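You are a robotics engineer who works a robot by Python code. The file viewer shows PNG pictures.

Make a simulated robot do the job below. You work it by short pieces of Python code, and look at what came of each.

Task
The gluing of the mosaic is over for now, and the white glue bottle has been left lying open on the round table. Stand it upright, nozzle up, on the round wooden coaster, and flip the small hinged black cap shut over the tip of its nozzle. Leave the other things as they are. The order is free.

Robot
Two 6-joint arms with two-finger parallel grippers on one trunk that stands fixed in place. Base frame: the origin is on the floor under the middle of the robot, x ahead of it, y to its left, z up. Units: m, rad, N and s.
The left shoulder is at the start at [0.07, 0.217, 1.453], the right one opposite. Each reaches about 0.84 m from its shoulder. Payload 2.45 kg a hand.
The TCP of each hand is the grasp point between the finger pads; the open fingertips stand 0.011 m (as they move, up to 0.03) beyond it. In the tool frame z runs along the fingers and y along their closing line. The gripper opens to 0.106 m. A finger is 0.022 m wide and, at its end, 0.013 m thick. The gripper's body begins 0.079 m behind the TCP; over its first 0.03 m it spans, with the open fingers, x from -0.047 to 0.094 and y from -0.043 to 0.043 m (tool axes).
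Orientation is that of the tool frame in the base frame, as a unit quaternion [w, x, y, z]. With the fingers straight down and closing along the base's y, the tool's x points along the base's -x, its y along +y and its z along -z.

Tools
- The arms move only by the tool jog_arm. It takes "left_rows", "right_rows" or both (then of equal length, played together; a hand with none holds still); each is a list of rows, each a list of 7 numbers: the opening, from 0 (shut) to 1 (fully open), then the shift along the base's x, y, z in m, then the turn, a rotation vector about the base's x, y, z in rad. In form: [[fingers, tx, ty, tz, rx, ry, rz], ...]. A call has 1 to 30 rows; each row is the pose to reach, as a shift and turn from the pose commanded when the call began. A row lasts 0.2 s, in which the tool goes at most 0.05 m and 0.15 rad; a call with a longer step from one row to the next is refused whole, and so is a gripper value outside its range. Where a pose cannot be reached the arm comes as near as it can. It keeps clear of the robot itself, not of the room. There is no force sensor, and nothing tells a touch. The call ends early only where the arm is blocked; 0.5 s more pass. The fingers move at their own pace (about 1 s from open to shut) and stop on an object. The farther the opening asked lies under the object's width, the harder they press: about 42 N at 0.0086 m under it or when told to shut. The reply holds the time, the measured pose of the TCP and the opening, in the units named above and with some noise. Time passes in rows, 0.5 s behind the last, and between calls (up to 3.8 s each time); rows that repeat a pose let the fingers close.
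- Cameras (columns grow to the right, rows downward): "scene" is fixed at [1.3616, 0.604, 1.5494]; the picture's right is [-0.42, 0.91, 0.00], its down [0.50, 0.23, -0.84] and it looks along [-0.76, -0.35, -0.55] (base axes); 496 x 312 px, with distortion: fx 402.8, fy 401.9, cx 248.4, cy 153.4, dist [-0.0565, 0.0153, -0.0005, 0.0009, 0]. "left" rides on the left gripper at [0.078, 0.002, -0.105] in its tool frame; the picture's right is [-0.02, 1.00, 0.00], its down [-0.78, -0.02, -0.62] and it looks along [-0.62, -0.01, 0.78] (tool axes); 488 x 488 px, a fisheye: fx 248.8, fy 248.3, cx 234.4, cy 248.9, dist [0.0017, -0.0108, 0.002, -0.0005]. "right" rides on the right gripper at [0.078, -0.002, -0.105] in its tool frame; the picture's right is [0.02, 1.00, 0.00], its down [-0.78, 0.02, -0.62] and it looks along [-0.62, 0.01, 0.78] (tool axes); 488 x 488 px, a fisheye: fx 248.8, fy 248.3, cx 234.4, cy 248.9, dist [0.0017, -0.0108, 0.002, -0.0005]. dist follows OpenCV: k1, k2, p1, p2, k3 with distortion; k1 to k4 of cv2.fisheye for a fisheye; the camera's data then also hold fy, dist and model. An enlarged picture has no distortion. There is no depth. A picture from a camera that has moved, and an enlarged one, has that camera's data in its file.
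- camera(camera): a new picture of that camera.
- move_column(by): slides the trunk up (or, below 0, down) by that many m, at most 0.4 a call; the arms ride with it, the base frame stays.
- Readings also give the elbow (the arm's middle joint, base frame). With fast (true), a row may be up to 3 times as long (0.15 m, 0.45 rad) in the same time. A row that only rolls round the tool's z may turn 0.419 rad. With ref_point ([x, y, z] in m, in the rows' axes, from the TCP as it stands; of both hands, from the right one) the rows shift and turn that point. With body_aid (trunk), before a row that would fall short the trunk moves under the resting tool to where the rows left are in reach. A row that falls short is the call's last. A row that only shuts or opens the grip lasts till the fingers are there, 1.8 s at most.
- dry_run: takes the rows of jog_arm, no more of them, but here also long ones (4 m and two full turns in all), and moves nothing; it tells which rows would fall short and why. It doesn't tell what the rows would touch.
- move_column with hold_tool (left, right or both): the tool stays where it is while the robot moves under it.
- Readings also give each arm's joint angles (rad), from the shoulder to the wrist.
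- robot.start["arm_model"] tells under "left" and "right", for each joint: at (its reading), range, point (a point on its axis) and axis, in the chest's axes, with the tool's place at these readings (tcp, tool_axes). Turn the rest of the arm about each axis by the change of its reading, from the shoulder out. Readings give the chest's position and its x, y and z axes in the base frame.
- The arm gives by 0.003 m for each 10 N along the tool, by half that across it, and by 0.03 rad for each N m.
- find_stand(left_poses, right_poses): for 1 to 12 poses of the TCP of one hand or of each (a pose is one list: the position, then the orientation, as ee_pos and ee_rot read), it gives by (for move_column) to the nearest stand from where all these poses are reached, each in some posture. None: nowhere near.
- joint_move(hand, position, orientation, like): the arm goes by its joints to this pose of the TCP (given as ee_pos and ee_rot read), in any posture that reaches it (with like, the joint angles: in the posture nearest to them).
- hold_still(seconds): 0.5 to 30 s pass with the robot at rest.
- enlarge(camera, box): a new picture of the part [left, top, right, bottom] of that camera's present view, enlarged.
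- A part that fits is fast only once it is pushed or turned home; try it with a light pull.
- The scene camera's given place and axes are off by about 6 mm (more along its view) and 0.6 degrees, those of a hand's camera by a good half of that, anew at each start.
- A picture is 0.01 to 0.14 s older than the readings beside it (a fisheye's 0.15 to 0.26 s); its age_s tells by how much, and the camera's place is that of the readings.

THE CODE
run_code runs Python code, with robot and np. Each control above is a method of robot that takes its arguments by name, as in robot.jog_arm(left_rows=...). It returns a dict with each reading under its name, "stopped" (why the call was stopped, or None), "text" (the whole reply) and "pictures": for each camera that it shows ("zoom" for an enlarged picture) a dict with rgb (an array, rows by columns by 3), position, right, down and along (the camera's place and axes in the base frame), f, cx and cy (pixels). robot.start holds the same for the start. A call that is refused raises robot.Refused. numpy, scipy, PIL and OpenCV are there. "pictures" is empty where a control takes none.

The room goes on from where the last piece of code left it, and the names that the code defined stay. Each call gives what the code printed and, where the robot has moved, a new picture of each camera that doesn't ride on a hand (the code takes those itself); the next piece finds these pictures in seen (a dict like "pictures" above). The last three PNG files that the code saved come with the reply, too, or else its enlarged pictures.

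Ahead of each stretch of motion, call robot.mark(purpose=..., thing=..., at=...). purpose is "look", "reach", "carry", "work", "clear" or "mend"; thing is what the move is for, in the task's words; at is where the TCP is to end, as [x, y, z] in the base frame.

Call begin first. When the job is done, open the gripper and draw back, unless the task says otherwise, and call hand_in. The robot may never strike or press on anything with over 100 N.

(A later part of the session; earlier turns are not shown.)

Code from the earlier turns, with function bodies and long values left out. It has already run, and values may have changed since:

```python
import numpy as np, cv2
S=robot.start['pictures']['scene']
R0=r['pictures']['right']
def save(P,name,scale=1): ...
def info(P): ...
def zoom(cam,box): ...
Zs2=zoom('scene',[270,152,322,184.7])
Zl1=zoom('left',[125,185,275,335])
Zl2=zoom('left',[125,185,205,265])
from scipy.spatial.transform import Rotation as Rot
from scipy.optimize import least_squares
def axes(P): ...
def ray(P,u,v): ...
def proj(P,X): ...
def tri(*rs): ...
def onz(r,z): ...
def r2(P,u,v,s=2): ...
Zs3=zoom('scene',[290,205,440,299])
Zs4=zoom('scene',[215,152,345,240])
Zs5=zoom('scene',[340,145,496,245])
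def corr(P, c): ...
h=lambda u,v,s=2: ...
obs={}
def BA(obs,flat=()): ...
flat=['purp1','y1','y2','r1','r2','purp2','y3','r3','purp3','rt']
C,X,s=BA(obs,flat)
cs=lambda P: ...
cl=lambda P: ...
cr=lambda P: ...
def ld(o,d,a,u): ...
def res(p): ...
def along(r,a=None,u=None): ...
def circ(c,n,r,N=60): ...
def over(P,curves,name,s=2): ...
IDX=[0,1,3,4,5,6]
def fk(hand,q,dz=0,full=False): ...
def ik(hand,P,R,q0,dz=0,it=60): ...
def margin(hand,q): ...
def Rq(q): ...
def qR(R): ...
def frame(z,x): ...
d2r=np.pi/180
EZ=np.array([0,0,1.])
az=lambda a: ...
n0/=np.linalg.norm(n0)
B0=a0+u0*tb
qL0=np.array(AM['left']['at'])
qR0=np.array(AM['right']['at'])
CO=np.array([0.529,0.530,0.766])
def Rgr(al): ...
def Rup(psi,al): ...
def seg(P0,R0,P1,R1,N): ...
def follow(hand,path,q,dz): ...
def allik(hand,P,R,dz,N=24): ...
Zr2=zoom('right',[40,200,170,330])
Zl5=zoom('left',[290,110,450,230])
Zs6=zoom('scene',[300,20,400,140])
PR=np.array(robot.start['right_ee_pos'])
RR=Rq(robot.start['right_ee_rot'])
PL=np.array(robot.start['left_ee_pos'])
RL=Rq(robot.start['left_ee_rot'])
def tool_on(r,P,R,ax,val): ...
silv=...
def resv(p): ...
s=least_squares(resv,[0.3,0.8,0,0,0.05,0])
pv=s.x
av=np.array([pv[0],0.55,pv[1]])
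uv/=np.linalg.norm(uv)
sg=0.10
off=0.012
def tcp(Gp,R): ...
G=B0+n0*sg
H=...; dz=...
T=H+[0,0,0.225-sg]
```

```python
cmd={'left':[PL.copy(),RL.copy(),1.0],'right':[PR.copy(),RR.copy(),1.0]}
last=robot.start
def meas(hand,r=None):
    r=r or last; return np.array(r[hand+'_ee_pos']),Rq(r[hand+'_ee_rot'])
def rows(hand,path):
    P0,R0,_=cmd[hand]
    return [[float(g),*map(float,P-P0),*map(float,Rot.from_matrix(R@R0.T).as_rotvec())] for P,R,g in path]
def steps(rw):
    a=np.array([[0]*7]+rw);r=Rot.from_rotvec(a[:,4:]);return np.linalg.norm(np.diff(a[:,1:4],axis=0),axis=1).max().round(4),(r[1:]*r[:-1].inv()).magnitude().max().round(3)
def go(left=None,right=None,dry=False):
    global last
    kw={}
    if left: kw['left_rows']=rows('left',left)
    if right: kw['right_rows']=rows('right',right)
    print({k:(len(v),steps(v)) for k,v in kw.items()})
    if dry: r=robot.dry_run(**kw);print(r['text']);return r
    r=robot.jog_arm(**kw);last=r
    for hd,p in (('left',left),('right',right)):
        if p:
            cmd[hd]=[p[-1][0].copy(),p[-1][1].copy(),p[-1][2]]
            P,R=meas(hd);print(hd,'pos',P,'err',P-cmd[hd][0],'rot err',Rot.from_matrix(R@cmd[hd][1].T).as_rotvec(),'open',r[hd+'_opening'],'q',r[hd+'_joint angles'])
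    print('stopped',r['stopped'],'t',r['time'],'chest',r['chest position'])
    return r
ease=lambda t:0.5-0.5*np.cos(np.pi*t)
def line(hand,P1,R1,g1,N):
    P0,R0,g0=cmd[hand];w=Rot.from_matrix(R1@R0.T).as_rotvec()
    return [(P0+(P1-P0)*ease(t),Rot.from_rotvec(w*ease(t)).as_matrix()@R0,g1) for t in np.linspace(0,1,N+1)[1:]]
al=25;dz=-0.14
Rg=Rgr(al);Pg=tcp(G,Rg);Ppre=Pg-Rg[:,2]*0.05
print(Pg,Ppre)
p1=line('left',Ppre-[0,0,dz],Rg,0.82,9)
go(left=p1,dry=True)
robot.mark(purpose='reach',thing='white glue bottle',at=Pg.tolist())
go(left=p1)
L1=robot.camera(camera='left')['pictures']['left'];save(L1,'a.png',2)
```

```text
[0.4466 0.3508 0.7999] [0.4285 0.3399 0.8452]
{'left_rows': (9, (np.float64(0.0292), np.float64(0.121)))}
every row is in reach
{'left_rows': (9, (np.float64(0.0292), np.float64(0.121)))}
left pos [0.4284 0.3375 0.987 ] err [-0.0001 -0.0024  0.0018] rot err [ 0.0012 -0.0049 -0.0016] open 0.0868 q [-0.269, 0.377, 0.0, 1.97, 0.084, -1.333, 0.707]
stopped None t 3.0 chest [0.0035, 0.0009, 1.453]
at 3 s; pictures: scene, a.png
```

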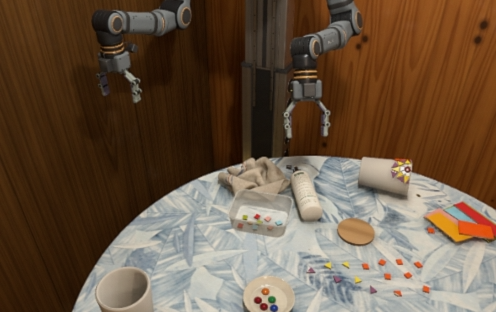

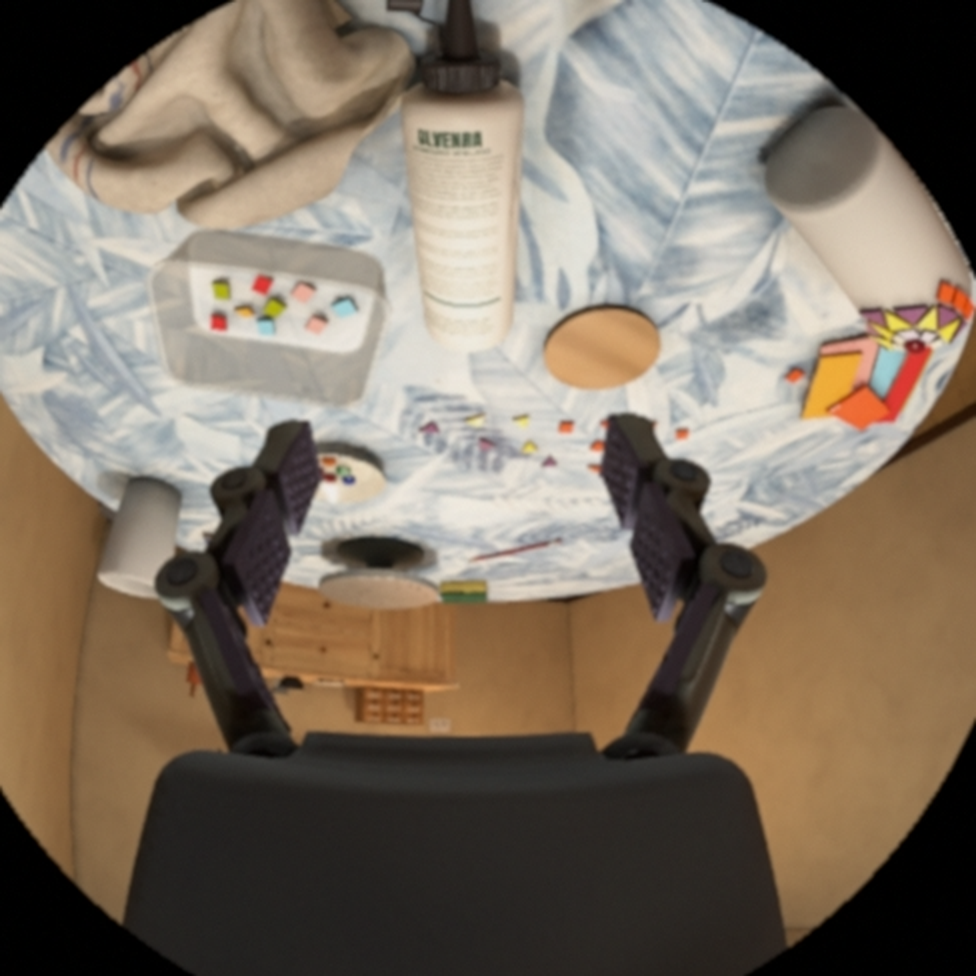

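```python
print(info(L1))
Za=zoom('left',[150,0,350,200]);Zb=zoom('left',[180,0,270,90])
Zc=zoom('left',[200,140,350,250])
cur=[circ(B0,n0,.0303),circ(B0+n0*.165,n0,.0303),circ(B0+n0*.185,n0,.017),circ(B0+n0*.173,n0,.017),circ(B0+n0*.225,n0,.004),circ(CO,EZ,0.05),np.array([X['hinge']])]
tl=[np.array([X[k]]) for k in X if k not in('coaster',)]
over(cl(Za),cur+tl,'a.png');over(cl(Zb),cur+tl,'b.png');over(cl(Zc),cur+tl,'c.png')
```

```text
{'position': [0.3293, 0.2811, 1.0489], 'right': [-0.4996, 0.8662, 0.0072], 'down': [0.3882, 0.2164, 0.8958], 'along': [0.7745, 0.4504, -0.4443], 'f': 248.8, 'cx': 234.4, 'cy': 248.9, 'fy': 248.3, 'dist': [0.0017, -0.0108, 0.002, -0.0005], 'model': 'fisheye', 'age_s': 0.192}
at 3 s; pictures: a.png, b.png, c.png
```

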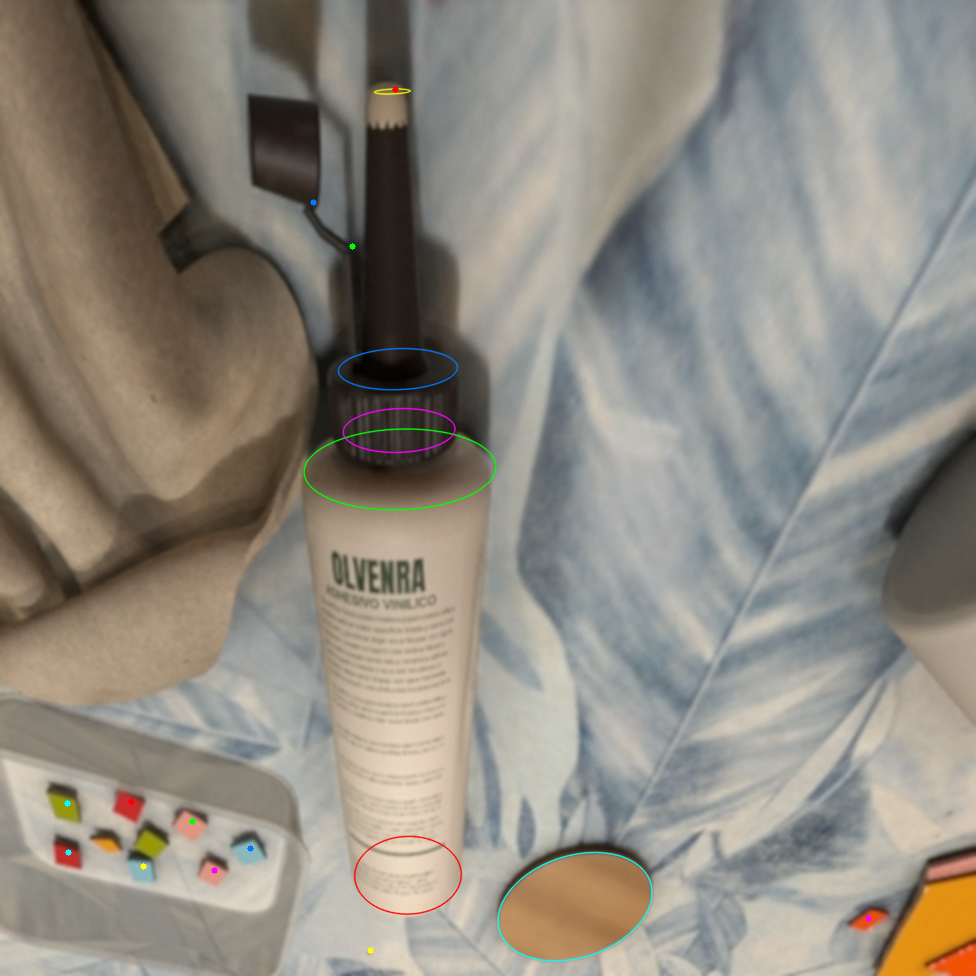

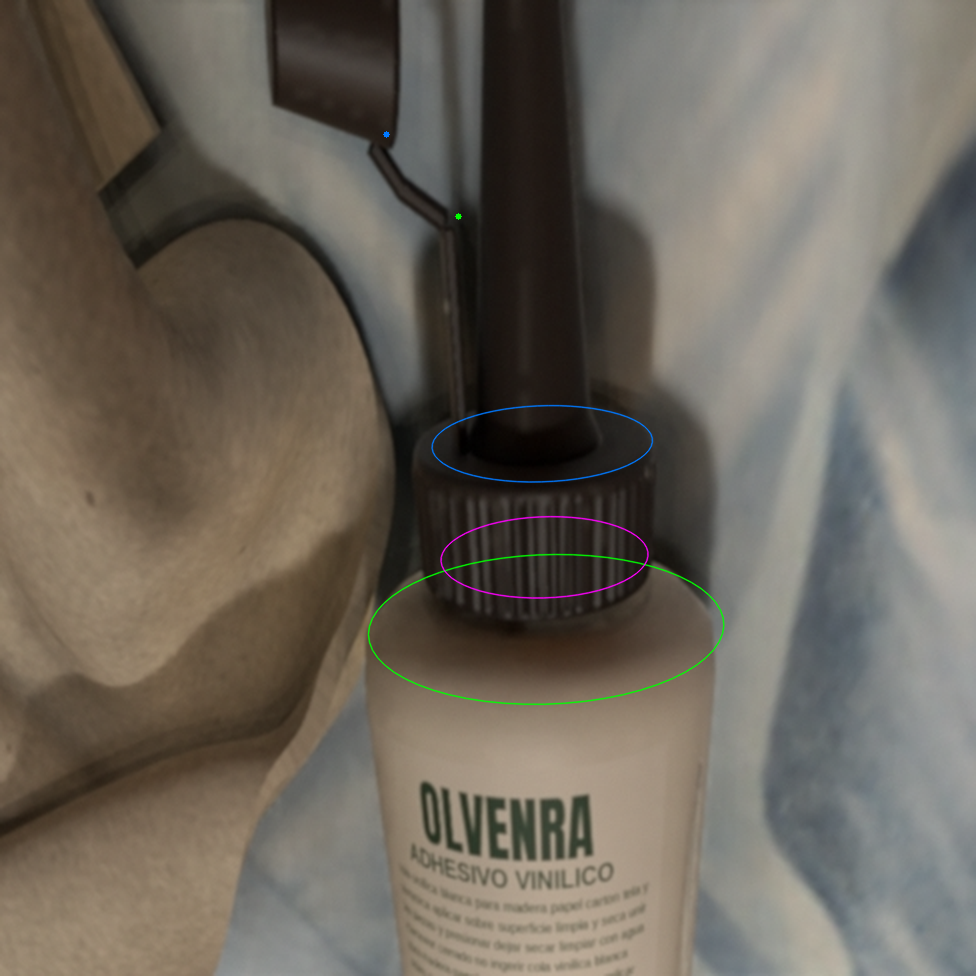

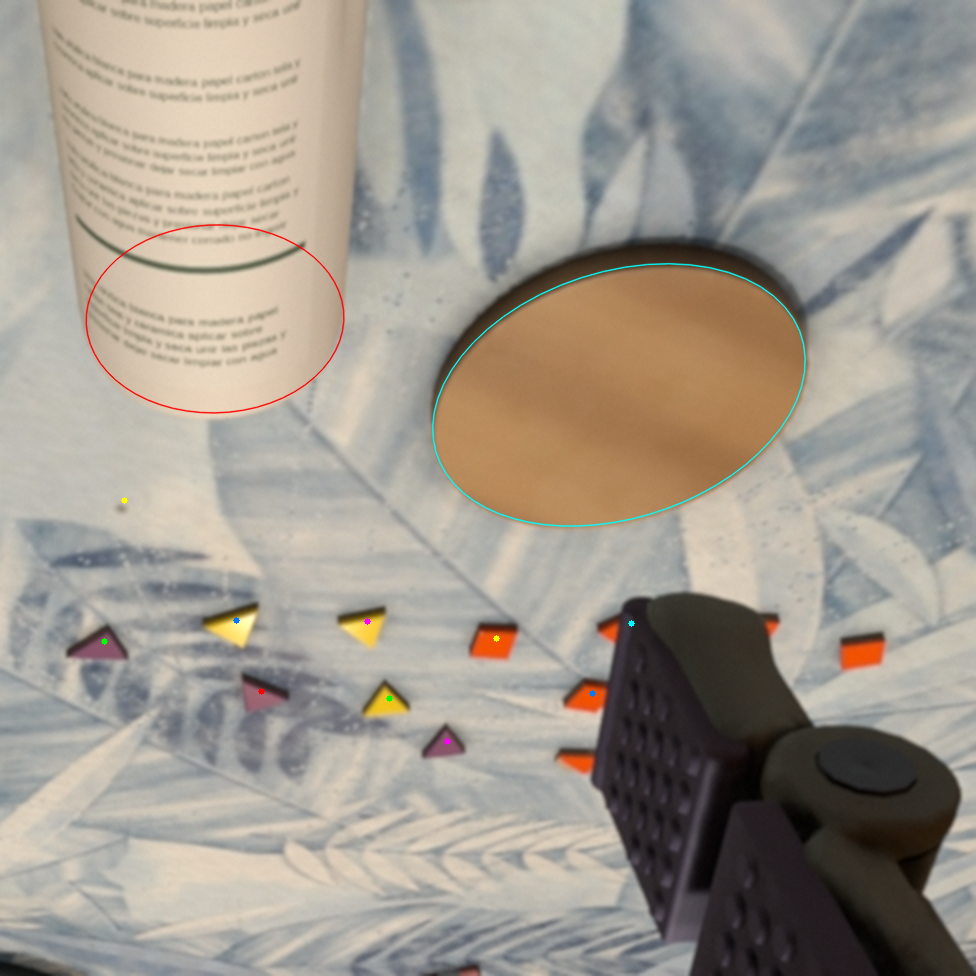

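```python
for k,p in {'purp1':(101,645),'y1':(234,627),'y2':(365,627),'r1':(494,644),'purp2':(260,696),'y3':(386,702),'purp3':(444,745),'spot':(121,508)}.items(): obs[k].append(('l',Zc,h(*p)))
for k,p in {'tg':(64,806),'tr':(128,806),'tp':(190,825),'tb':(248,852),'tp2':(213,873),'tb2':(142,870),'tr2':(68,855),'rt':(868,921)}.items(): obs[k].append(('l',Za,h(*p)))
obs['hinge'].append(('l',Zb,h(446,222)));obs['strap'].append(('l',Zb,h(376,147)))
obs['tip']=[('s',Zs2,h(484,274)),('l',Zl2,h(328,290)),('l',Za,h(388,87))]
C,X,s=BA(obs,flat);print(C)
for k in ['purp1','y2','spot','rt','tip','hinge','strap']: print(k,X[k],[np.round(proj(corr(P,C[c]),X[k])[0]-uv,1) for c,P,uv in obs[k]])
sil=[r2(cl(Zl1),*p) for p in [(330,476),(450,588),(560,692),(660,785),(520,305),(640,446),(760,580),(812,640)]]+[r2(cs(Zs4),*p) for p in [(573,222),(597,305),(620,378),(640,440),(702,180),(732,255),(760,328),(785,392)]]+[r2(cl(Zb),*p) for p in [(370,720),(396,960),(714,720),(697,960)]]+[r2(cl(Zc),*p) for p in [(42,20),(76,280),(366,20),(346,280)]]
s=least_squares(res,[0.34,0.79,0.45,0,0.03]);print(s.x,np.round(s.fun,4))
p=s.x;a0=np.array([0.45,p[0],p[1]]);u0=np.array([np.cos(p[2]),np.sin(p[2]),p[3]]);u0/=np.linalg.norm(u0);RB=p[4]
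tb=along(r2(cs(Zs4),720,437))[0];tt=(X['tip']-a0)@u0;print(tb,tt,tb-tt)
T0=a0+u0*tt;nb=-u0
c0=X['strap']-T0;c0-=nb*(c0@nb);c0/=np.linalg.norm(c0);print('c0',c0)
hx=np.cross(nb,c0)
def onplane(r,p0,nrm): o,d=r;return o+d*((p0-o)@nrm)/(d@nrm)
def rz(Xp): return np.round(np.array([(Xp-T0)@c0,(Xp-T0)@nb,(Xp-T0)@hx])*1000,1)
print('hinge',rz(X['hinge']),'strap',rz(X['strap']),'tip',rz(X['tip']))
for nm,p in {'top far':(248,95),'mouth far':(319,102),'mouth near':(315,205),'top near':(253,185),'tip l':(368,95),'tip r':(407,95),'hinge':(345,249),'collar top':(395,372)}.items(): print(nm,rz(onplane(r2(cl(Za),*p),T0,hx)))
for nm,p in {'top far':(320,251),'mouth far':(405,260),'mouth near':(395,333),'top near':(310,313),'hinge':(446,343)}.items(): print('scene',nm,rz(onplane(r2(cs(Zs2),*p),T0,hx)))
# coaster
pts=[onz(r2(cl(Zc),*p),0.766) for p in [(433,430),(500,300),(650,264),(805,360),(760,460),(580,527),(470,495)]]
pts2=[onz(r2(cs(Zs3),*p),0.766) for p in [(310,158),(400,86),(552,185),(450,254),(500,110),(350,222)]]
for pp in (pts,pts2):
    pp=np.array(pp);s=least_squares(lambda p:np.hypot(pp[:,0]-p[0],pp[:,1]-p[1])-p[2],[.53,.53,.05]);print(s.x,s.fun)
```

```text
{'s': array([-0.0091, -0.0009, -0.0072, -0.0105,  0.0017,  0.0028]), 'l': array([ 0.0009, -0.0025, -0.0037, -0.0032,  0.002 ,  0.0042]), 'r': array([-0.0005, -0.0004, -0.0001,  0.0001,  0.0027, -0.0013])}
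purp1 [0.7063 0.4586 0.7618] [array([0.1, 0.7]), array([-1.3, -0.3]), array([2. , 0.3]), array([0.2, 0.2])]
y2 [0.6512 0.5337 0.7616] [array([-0.4, -0.6]), array([1.1, 0.4]), array([-0.3,  0.5]), array([-0.2, -0.6])]
spot [0.6398 0.4328 0.7582] [array([0., 0.]), array([0.2, 0.5]), array([-0.1, -0.5])]
rt [0.4345 0.7201 0.7617] [array([ 0.4, -0.5]), array([0.1, 0.8]), array([-0.5, -0.6])]
tip [0.3411 0.288  0.7887] [array([1.5, 1.2]), array([-1. ,  0.5]), array([ 0.4, -0.3])]
hinge [0.3647 0.2887 0.7905] [array([-0.5, -0.1]), array([-1.3, -0.9]), array([0.9, 1. ])]
strap [0.364  0.278  0.7912] [array([-0.4, -0.2]), array([ 0.3, -0. ]), array([ 0.1, -0. ])]
[ 0.353   0.7883  0.5421 -0.0032  0.0307] [ 0.0001  0.0001  0.0003  0.0003  0.0004 -0.0003  0.0002  0.0001 -0.0008  0.     -0.     -0.0002 -0.0011 -0.0006 -0.0006 -0.0004 -0.0001  0.0011
  0.0005  0.0011 -0.0004 -0.0003  0.0001  0.0005]
0.10081416288466277 -0.12685310245409667 0.22766726533875944
c0 [ 0.5121 -0.8495  0.127 ]
hinge [ 11.2 -20.6   0.4] strap [ 20.  -14.4   0. ] tip [-0.5  0.   0.1]
top far [30.8 -0.   0. ]
mouth far [15.3 -1.3  0. ]
mouth near [ 18.2 -14.   -0. ]
top near [ 32.5 -10.9  -0. ]
tip l [ 4.2 -0.8  0. ]
tip r [-4.7 -1.1 -0. ]
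hinge [ 11.6 -20.5   0. ]
collar top [ -0.5 -41.3   0. ]
scene top far [27.9  5.5 -0. ]
scene mouth far [13.2  3.9 -0. ]
scene mouth near [ 19.3 -17.8  -0. ]
scene top near [ 33.2 -12.9   0. ]
scene hinge [ 10.9 -20.1  -0. ]
[0.5268 0.5296 0.0512] [-0.0012  0.0035 -0.0018 -0.0015  0.0018  0.0006 -0.0014]
[0.5267 0.5298 0.0504] [-0.0002 -0.0007 -0.0003 -0.0006  0.0009  0.0009]
at 3 s; pictures: none, as the robot has not moved
```

```python
B0=a0+u0*tb;LB=tb-tt;n0=nb.copy();n0[2]=0;n0/=np.linalg.norm(n0)
CO=np.array([0.527,0.5297,0.766])
G=B0+n0*sg;Rg=Rgr(al);Pg=tcp(G,Rg);print(Pg)
r=robot.move_column(by=-0.14);last=r;print(r['text'])
for hd in cmd: cmd[hd][0]=cmd[hd][0]+[0,0,-0.14]
L2=robot.camera(camera='left')['pictures']['left']
cur=[circ(B0,n0,RB),circ(G,n0,RB),circ(B0+n0*.165,n0,RB)]
over(cl(L2),cur,'a.png')
Zs=zoom('scene',[255,130,355,230]);over(cs(Zs),cur,'b.png')
```

```text
[0.4464 0.3508 0.7988]
time: 5.4
left_ee_pos: [0.4281, 0.3376, 0.8475]
left_ee_rot: [0.211, -0.262, 0.94, 0.058]
left_opening: 0.0868
left_joint angles: [-0.269, 0.375, 0.0, 1.965, 0.082, -1.33, 0.705]
left_elbow: [0.0244, 0.3257, 1.0426]
right_ee_pos: [0.5312, -0.2163, 0.8865]
right_ee_rot: [-0.002, 0.0, 1.0, -0.001]
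right_opening: 0.1059
right_joint angles: [0.389, 0.0, 0.0, 1.442, -0.002, -1.831, 0.0]
right_elbow: [0.2078, -0.2193, 1.0524]
trunk travel left (down, up): [-0.786, 0.154]
chest position: [0.0017, 0.0003, 1.3143]
chest axes: [[1.0, 0.0, -0.0021], [0.0, 1.0, -0.0004], [0.0021, 0.0004, 1.0]]
at 5 s; pictures: scene, a.png, b.png
```

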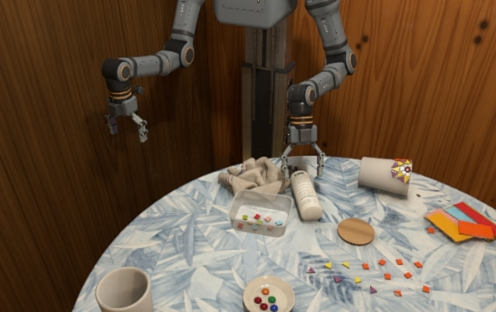

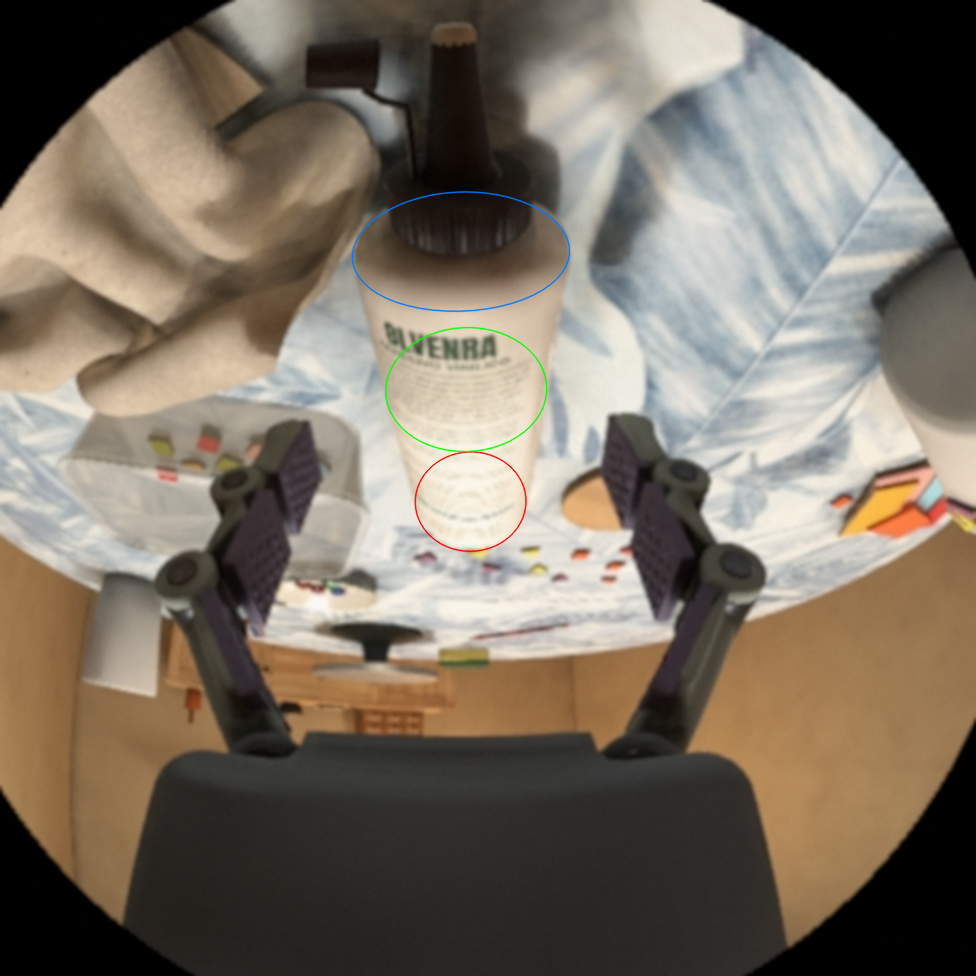

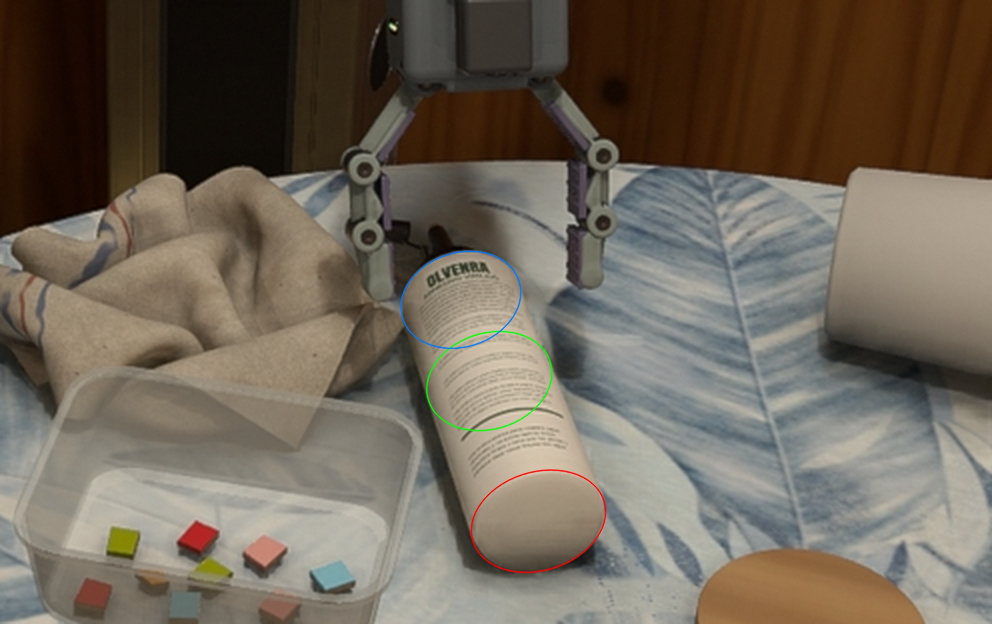

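```python
P,R=meas('left');cmd['left'][0]=P.copy();cmd['left'][1]=R.copy()
p=line('left',Pg,Rg,0.82,4)
p+=[(Pg,Rg,0.82),(Pg,Rg,0.515)]
robot.mark(purpose='reach',thing='white glue bottle',at=Pg.tolist())
go(left=p)
L3=robot.camera(camera='left')['pictures']['left']
over(cl(L3),cur,'a.png')
Zs=zoom('scene',[255,140,355,230]);over(cs(Zs),cur,'b.png')
```

```text
{'left_rows': (6, (np.float64(0.019), np.float64(0.002)))}
left pos [0.4457 0.3518 0.7979] err [-0.0007  0.001  -0.0009] rot err [-0.0016  0.0069 -0.0005] open 0.06 q [-0.194, 0.326, 0.0, 1.747, 0.061, -1.192, 0.651]
stopped None t 7.8 chest [0.0021, 0.0005, 1.3142]
at 8 s; pictures: scene, a.png, b.png
```

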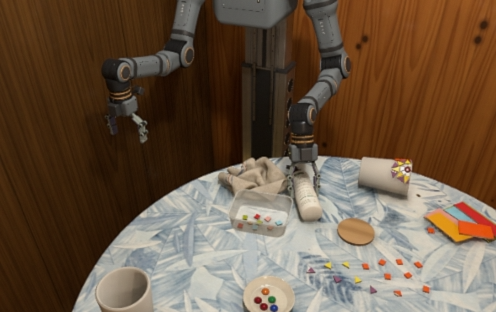

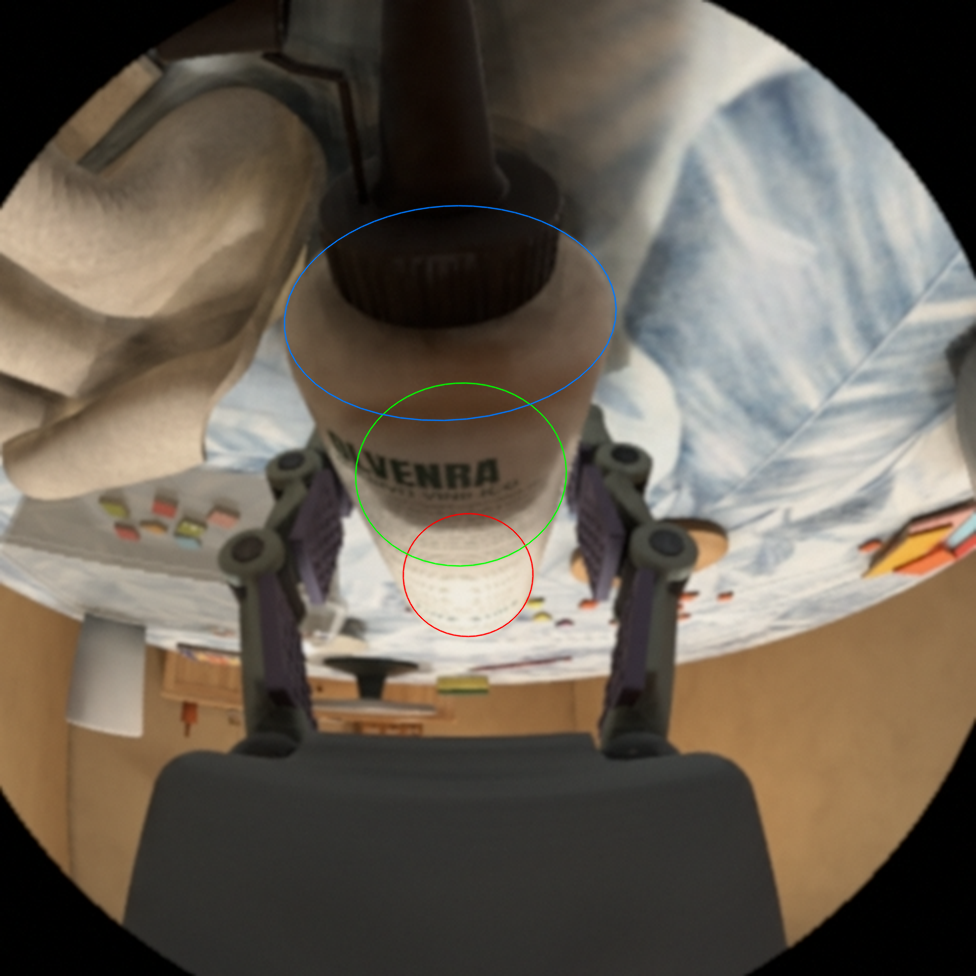

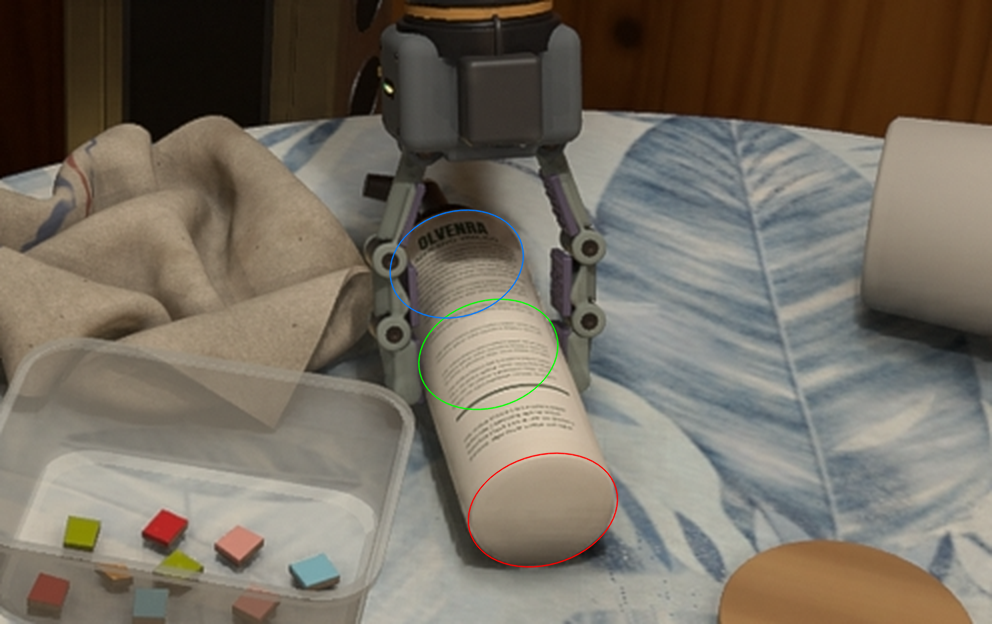

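```python
Pm,Rm=meas('left')
# bottle in the left tool frame
bt=dict(B=Rm.T@(B0-Pm),n=Rm.T@nb,c=Rm.T@c0)
print(bt)
def trap(t,a=0.22):
    t=np.clip(t,0,1);v=1/(1-a)
    return v*t*t/(2*a) if t<a else (1-v*(1-t)**2/(2*a) if t>1-a else v*(t-a/2))
def bez(ps,t):
    ps=[np.array(p,float) for p in ps]
    while len(ps)>1: ps=[a*(1-t)+b*t for a,b in zip(ps[:-1],ps[1:])]
    return ps[0]
N=24;dzc=-0.14
H=np.array([0.45,0.05,0.975]);Rh=Rup(-93,al);Ph=tcp(H,Rh)
P0,R0_,g=cmd['left'];w=Rot.from_matrix(Rh@R0_.T).as_rotvec()
pl=[]
for t in np.linspace(0,1,N+1)[1:]:
    s_=trap(t);sr=trap((t-0.12)/0.88)
    pl.append((bez([P0,P0+[0,0,0.17],Ph+[0,0.17,0.02],Ph],s_),Rot.from_rotvec(w*sr).as_matrix()@R0_,g))
qL=np.array(last['left_joint angles']);qs,e=follow('left',[(a,b) for a,b,_ in pl],qL,dzc)
print(e,qs[::4][:,IDX],qs[-1][IDX])
for a,b,_ in pl[::2]:
    B=a+b@bt['B'];n=b@bt['n'];print(np.round(B,3),'low',round(B[2]-RB*np.sqrt(1-n[2]**2),3),'tip',np.round(B+n*LB,3))
Th=Ph+Rh@(bt['B']+bt['n']*LB);ch=Rh@bt['c'];print(Th,ch,Rh@bt['n'])
phi=np.degrees(np.arctan2(ch[1],ch[0]))+90;print(phi)
Rr=Rup(phi,0)
def rtcp(T,c,R,r,ztop,back=0):
    # far pad's face at radius r, its top edge at ztop (from the tip), pad middle on the cap's plane
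    return T+c*r+EZ*ztop-R@np.array([0.011,0.053,-0.005+back])
Pr=rtcp(Th,ch,Rr,0.026,-0.021,0.06)
qR=np.array(last['right_joint angles'])
qr,e=ik('right',Pr,Rr,[0,-0.1,0,1.8,1.4,-1.7,1.8],dzc);print(e,qr,Pr)
for a in (rtcp(Th,ch,Rr,0.026,-0.021),rtcp(Th,ch,Rr,0.004,0.012)): print(ik('right',a,Rr,qr,dzc))
P0r,R0r=meas('right');cmd['right']=[P0r.copy(),R0r.copy(),1.0]
f0=fk('right',qR,dzc);dP=P0r-f0[0];dR=Rot.from_matrix(R0r@f0[1].T).as_rotvec()
pr=[]
for t in np.linspace(0,1,N+1)[1:]:
    s_=trap(t);a,b=fk('right',qR+(qr-qR)*s_,dzc);pr.append((a+dP*(1-s_),Rot.from_rotvec(dR*(1-s_)).as_matrix()@b,1.0))
print(np.array([a for a,_,_ in pr[::3]]))
go(left=pl,right=pr,dry=True)
```

```text
{'B': array([-0.0914, -0.0012,  0.0528]), 'n': array([ 0.9078, -0.0005, -0.4194]), 'c': array([-0.0546, -0.9916, -0.117 ])}
9.48512853869199e-06 [[-0.187   0.3269  1.7529  0.062  -1.2006  0.6508]
 [-0.1701  0.4089  1.9083  0.1697 -1.3947  0.7069]
 [ 0.0177  0.5297  1.9491  0.5763 -1.7445  0.953 ]
 [ 0.1808  0.4967  1.8518  0.9253 -1.9142  1.2608]
 [ 0.2205  0.3666  1.7603  1.1557 -1.894   1.5575]
 [ 0.1655  0.1881  1.686   1.27   -1.752   1.7404]] [ 0.1428  0.135   1.6629  1.2897 -1.7041  1.7676]
[0.537 0.404 0.792] low 0.761 tip [0.342 0.286 0.791]
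[0.537 0.403 0.812] low 0.781 tip [0.342 0.286 0.811]
[0.536 0.4   0.843] low 0.813 tip [0.344 0.278 0.852]
[0.531 0.39  0.87 ] low 0.84 tip [0.348 0.259 0.906]
[0.523 0.371 0.884] low 0.855 tip [0.358 0.234 0.96 ]
[0.513 0.342 0.891] low 0.864 tip [0.37  0.207 1.005]
[0.502 0.303 0.892] low 0.869 tip [0.385 0.178 1.042]
[0.49  0.255 0.891] low 0.872 tip [0.4   0.149 1.071]
[0.477 0.199 0.887] low 0.873 tip [0.416 0.118 1.09 ]
[0.466 0.136 0.881] low 0.873 tip [0.432 0.087 1.101]
[0.456 0.083 0.877] low 0.874 tip [0.445 0.064 1.104]
[0.452 0.055 0.875] low 0.875 tip [0.451 0.052 1.103]
[0.4513 0.0508 1.1026] [ 0.997   0.0771 -0.    ] [ 0.0003 -0.0036  1.    ]
94.4196387896587
1.6444874065470782e-08 [ 0.0908  0.0227  0.      1.7297  1.6122 -1.6421  1.8213] [ 0.4287 -0.0062  1.0706]
(array([ 0.0742, -0.1962,  0.    ,  1.733 ,  1.3949, -1.6775,  1.8054]), np.float64(2.903285059809775e-08))
(array([ 0.0227, -0.2341,  0.    ,  1.893 ,  1.3739, -1.7173,  1.9104]), np.float64(8.415752508685435e-07))
[[ 0.5314 -0.2132  0.8859]
 [ 0.5277 -0.1885  0.8842]
 [ 0.5178 -0.1402  0.8903]
 [ 0.5039 -0.0934  0.9098]
 [ 0.4869 -0.0543  0.9413]
 [ 0.4673 -0.0255  0.9824]
 [ 0.4461 -0.0093  1.0302]
 [ 0.4315 -0.0061  1.064 ]]
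{'left_rows': (24, (np.float64(0.0243), np.float64(0.109))), 'right_rows': (24, (np.float64(0.0183), np.float64(0.122)))}
every row is in reach
at 8 s; pictures: scene
```

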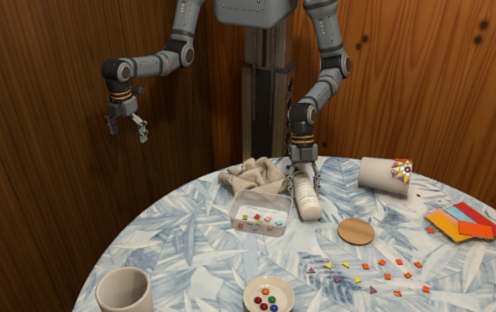

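```python
robot.mark(purpose='carry',thing='white glue bottle',at=Ph.tolist())
go(left=pl,right=pr)
L4=robot.camera(camera='left')['pictures']['left'];R4=robot.camera(camera='right')['pictures']['right']
def model(Pm,Rm):
    B=Pm+Rm@bt['B'];n=Rm@bt['n'];c=Rm@bt['c'];T=B+n*LB
    return B,n,c,T
def capcurves(T,n,c,ang):
    hn=T+c*0.0113-n*0.0205;a=ang*d2r
    e1=c*np.cos(a)-n*np.sin(a);e2=n*np.cos(a)+c*np.sin(a)
    return [circ(hn-e1*.0113+e2*.0073,e2,.0065),circ(hn-e1*.0113+e2*.0223,e2,.0055),np.array([hn])]
B,n,c,T=model(*meas('left'))
cur=[circ(B,n,RB),circ(B+n*.165,n,RB),circ(T,n,.004)]+capcurves(T,n,c,81.6)
over(cl(L4),cur,'a.png');over(cr(R4),cur,'b.png')
u,v=proj(cs(S),B+n*.13)[0]
Zs7=zoom('scene',[u-80,v-50,u+80,v+50]);over(cs(Zs7),cur,'c.png')
```

```text
{'left_rows': (24, (np.float64(0.0243), np.float64(0.109))), 'right_rows': (24, (np.float64(0.0183), np.float64(0.122)))}
left pos [0.4504 0.0622 0.9787] err [-0.0002  0.0013 -0.0014] rot err [-0.0026  0.0024 -0.0045] open 0.06 q [0.133, 0.141, 0.0, 1.669, 1.299, -1.702, 1.763]
right pos [ 0.4283 -0.0082  1.0711] err [-0.0004 -0.002   0.0005] rot err [-0.005   0.0008 -0.0041] open 0.1059 q [0.075, 0.031, 0.0, 1.751, 1.616, -1.639, 1.826]
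stopped None t 13.8 chest [0.0039, 0.0008, 1.3151]
at 14 s; pictures: scene, a.png, b.png, c.png
```

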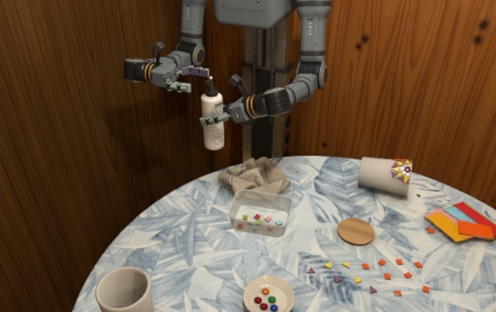

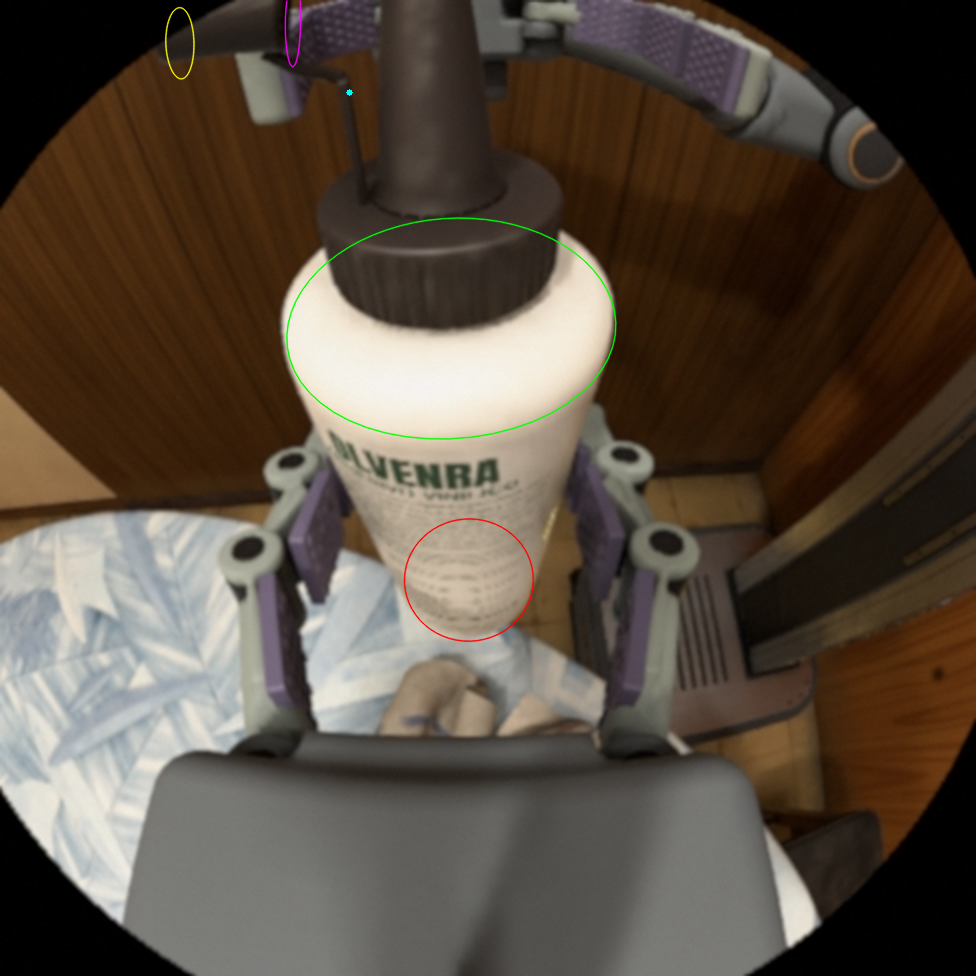

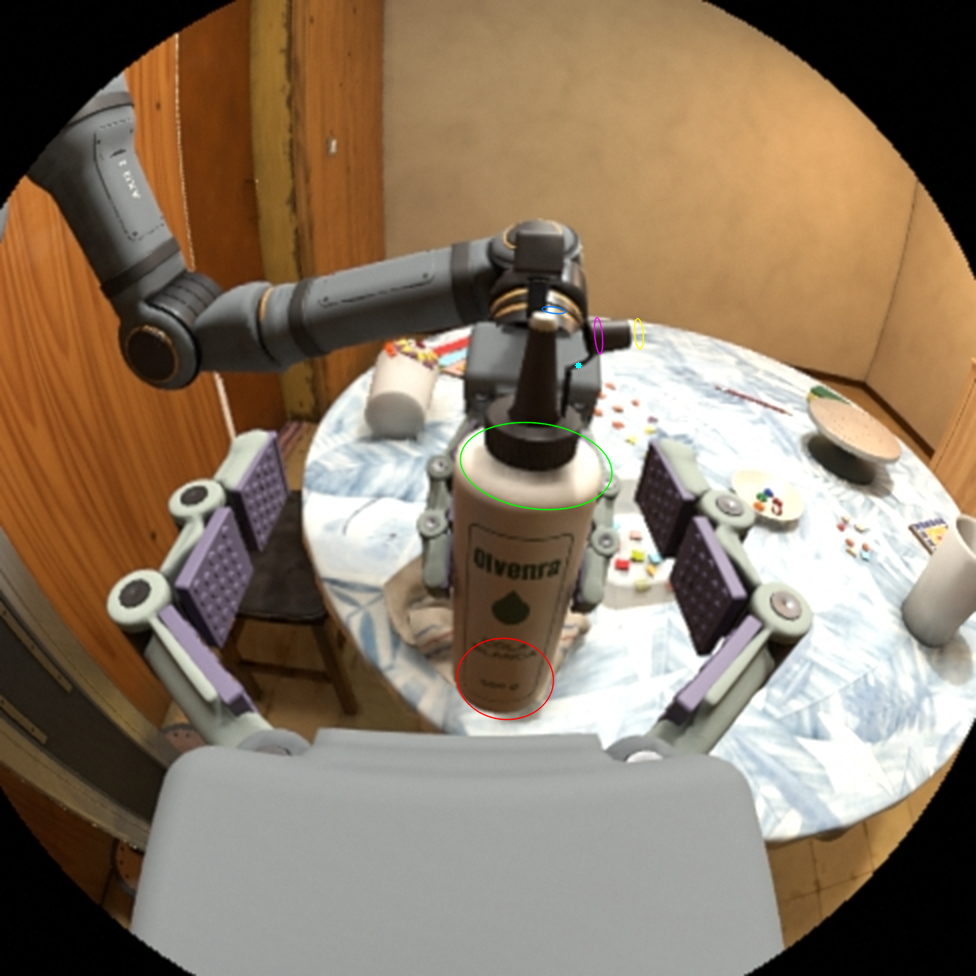

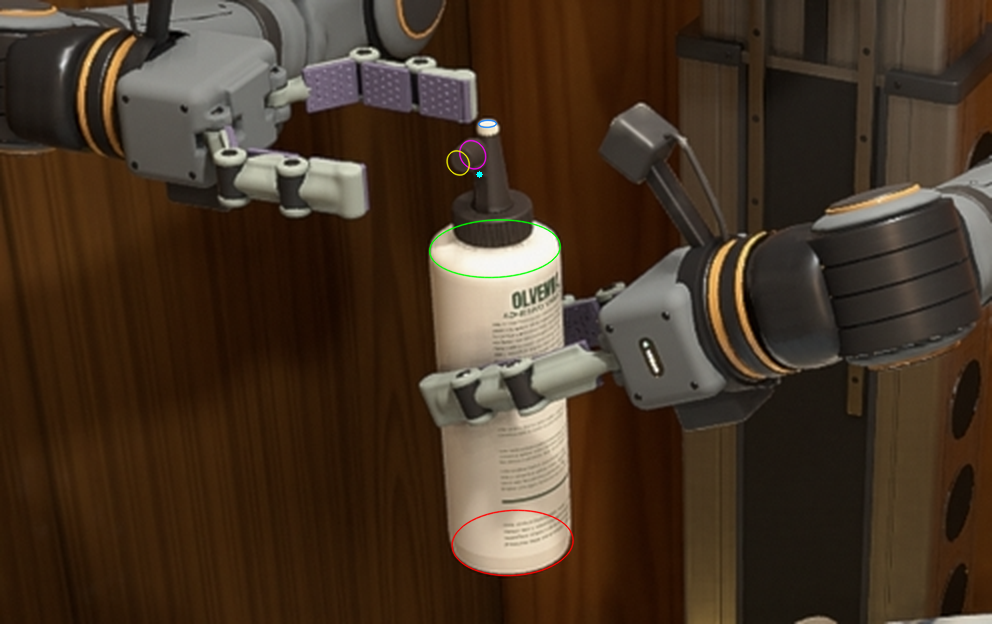

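```python
Zr5=zoom('right',[245,135,335,225]);save(Zr5,'a.png',2)
Zr6=zoom('right',[300,205,400,305]);save(Zr6,'b.png',2)
u,v=proj(cs(S),T)[0]
Zs8=zoom('scene',[u-55,v-20,u+20,v+27]);save(Zs8,'c.png',2)
Zr7=zoom('right',[60,200,160,300]);Zr8=zoom('right',[270,165,350,245]);Zl8=zoom('left',[60,0,260,120])
```

```text
at 14 s; pictures: a.png, b.png, c.png
```

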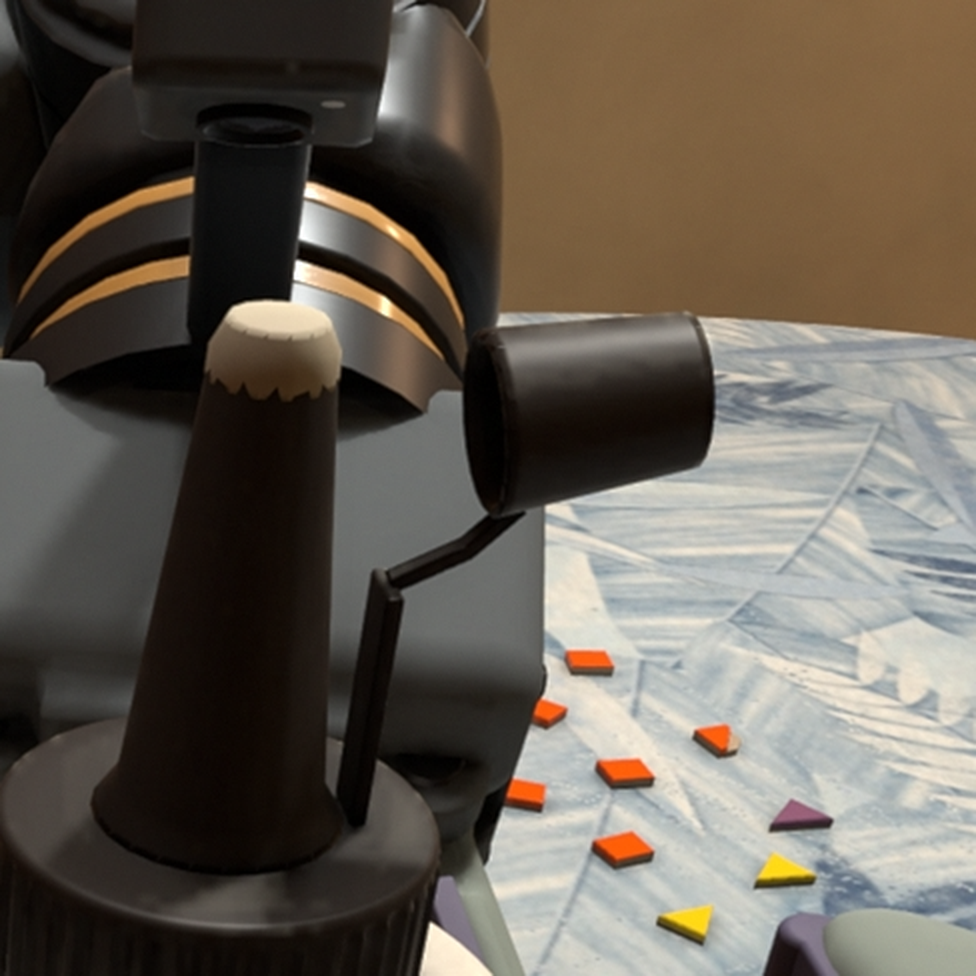

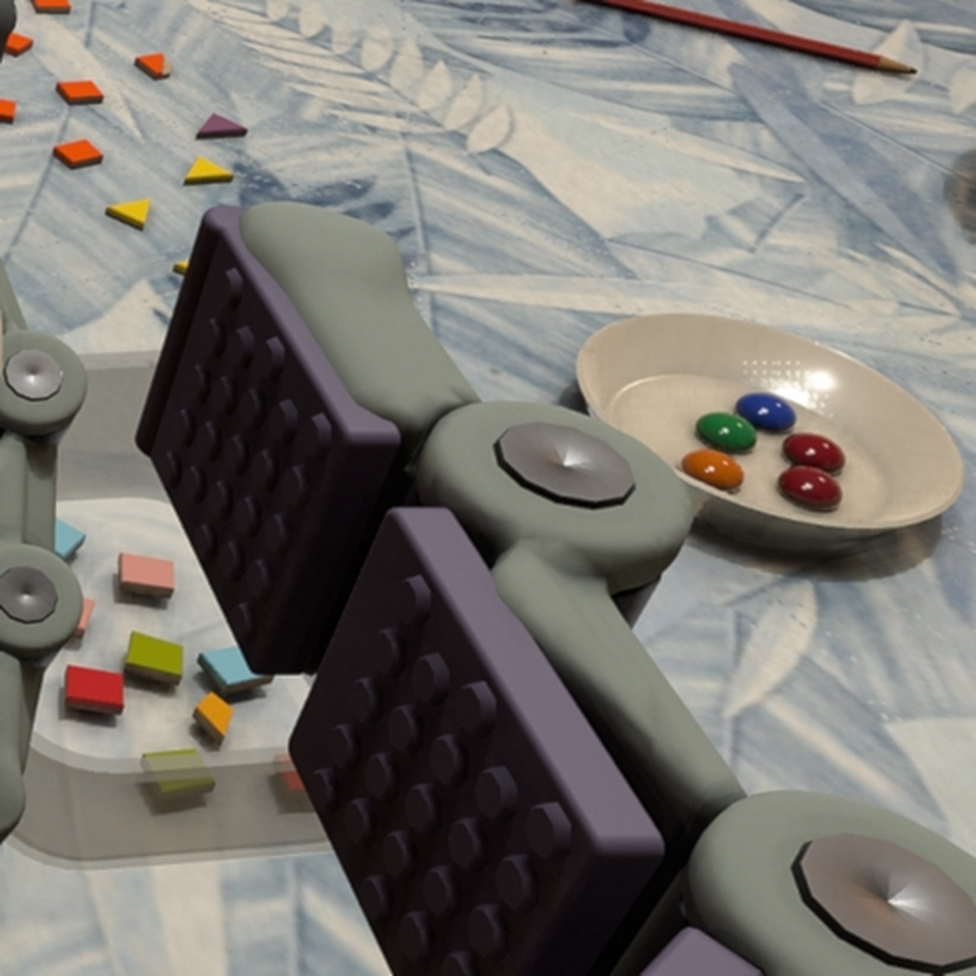

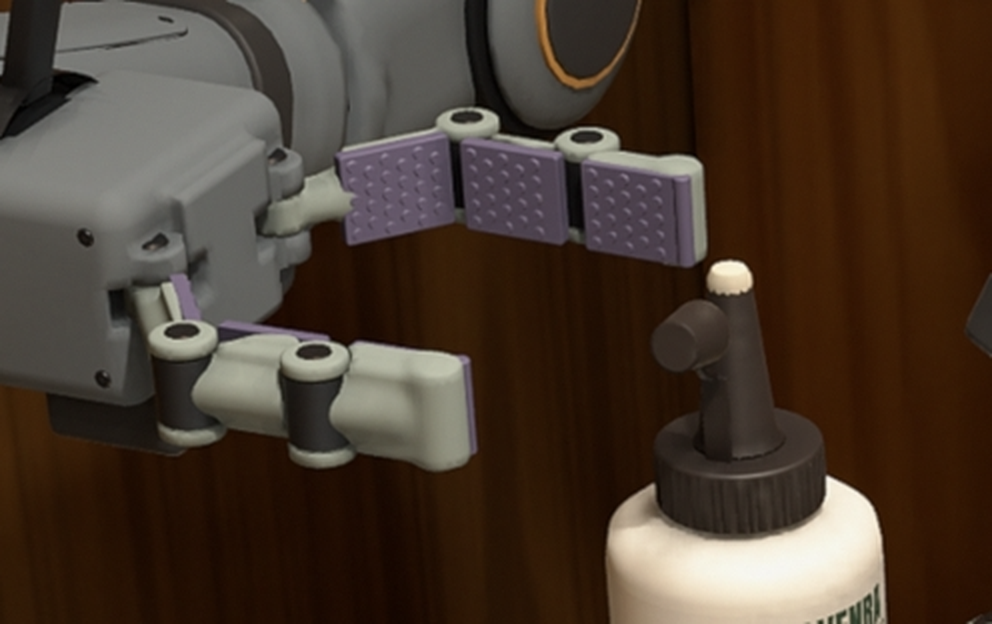

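```python
save(Zr7,'a.png',2);over(cr(Zr8),[np.array([X[k]]) for k in flat],'b.png');save(Zl8,'c.png',2)
```

```text
at 14 s; pictures: a.png, b.png, c.png
```

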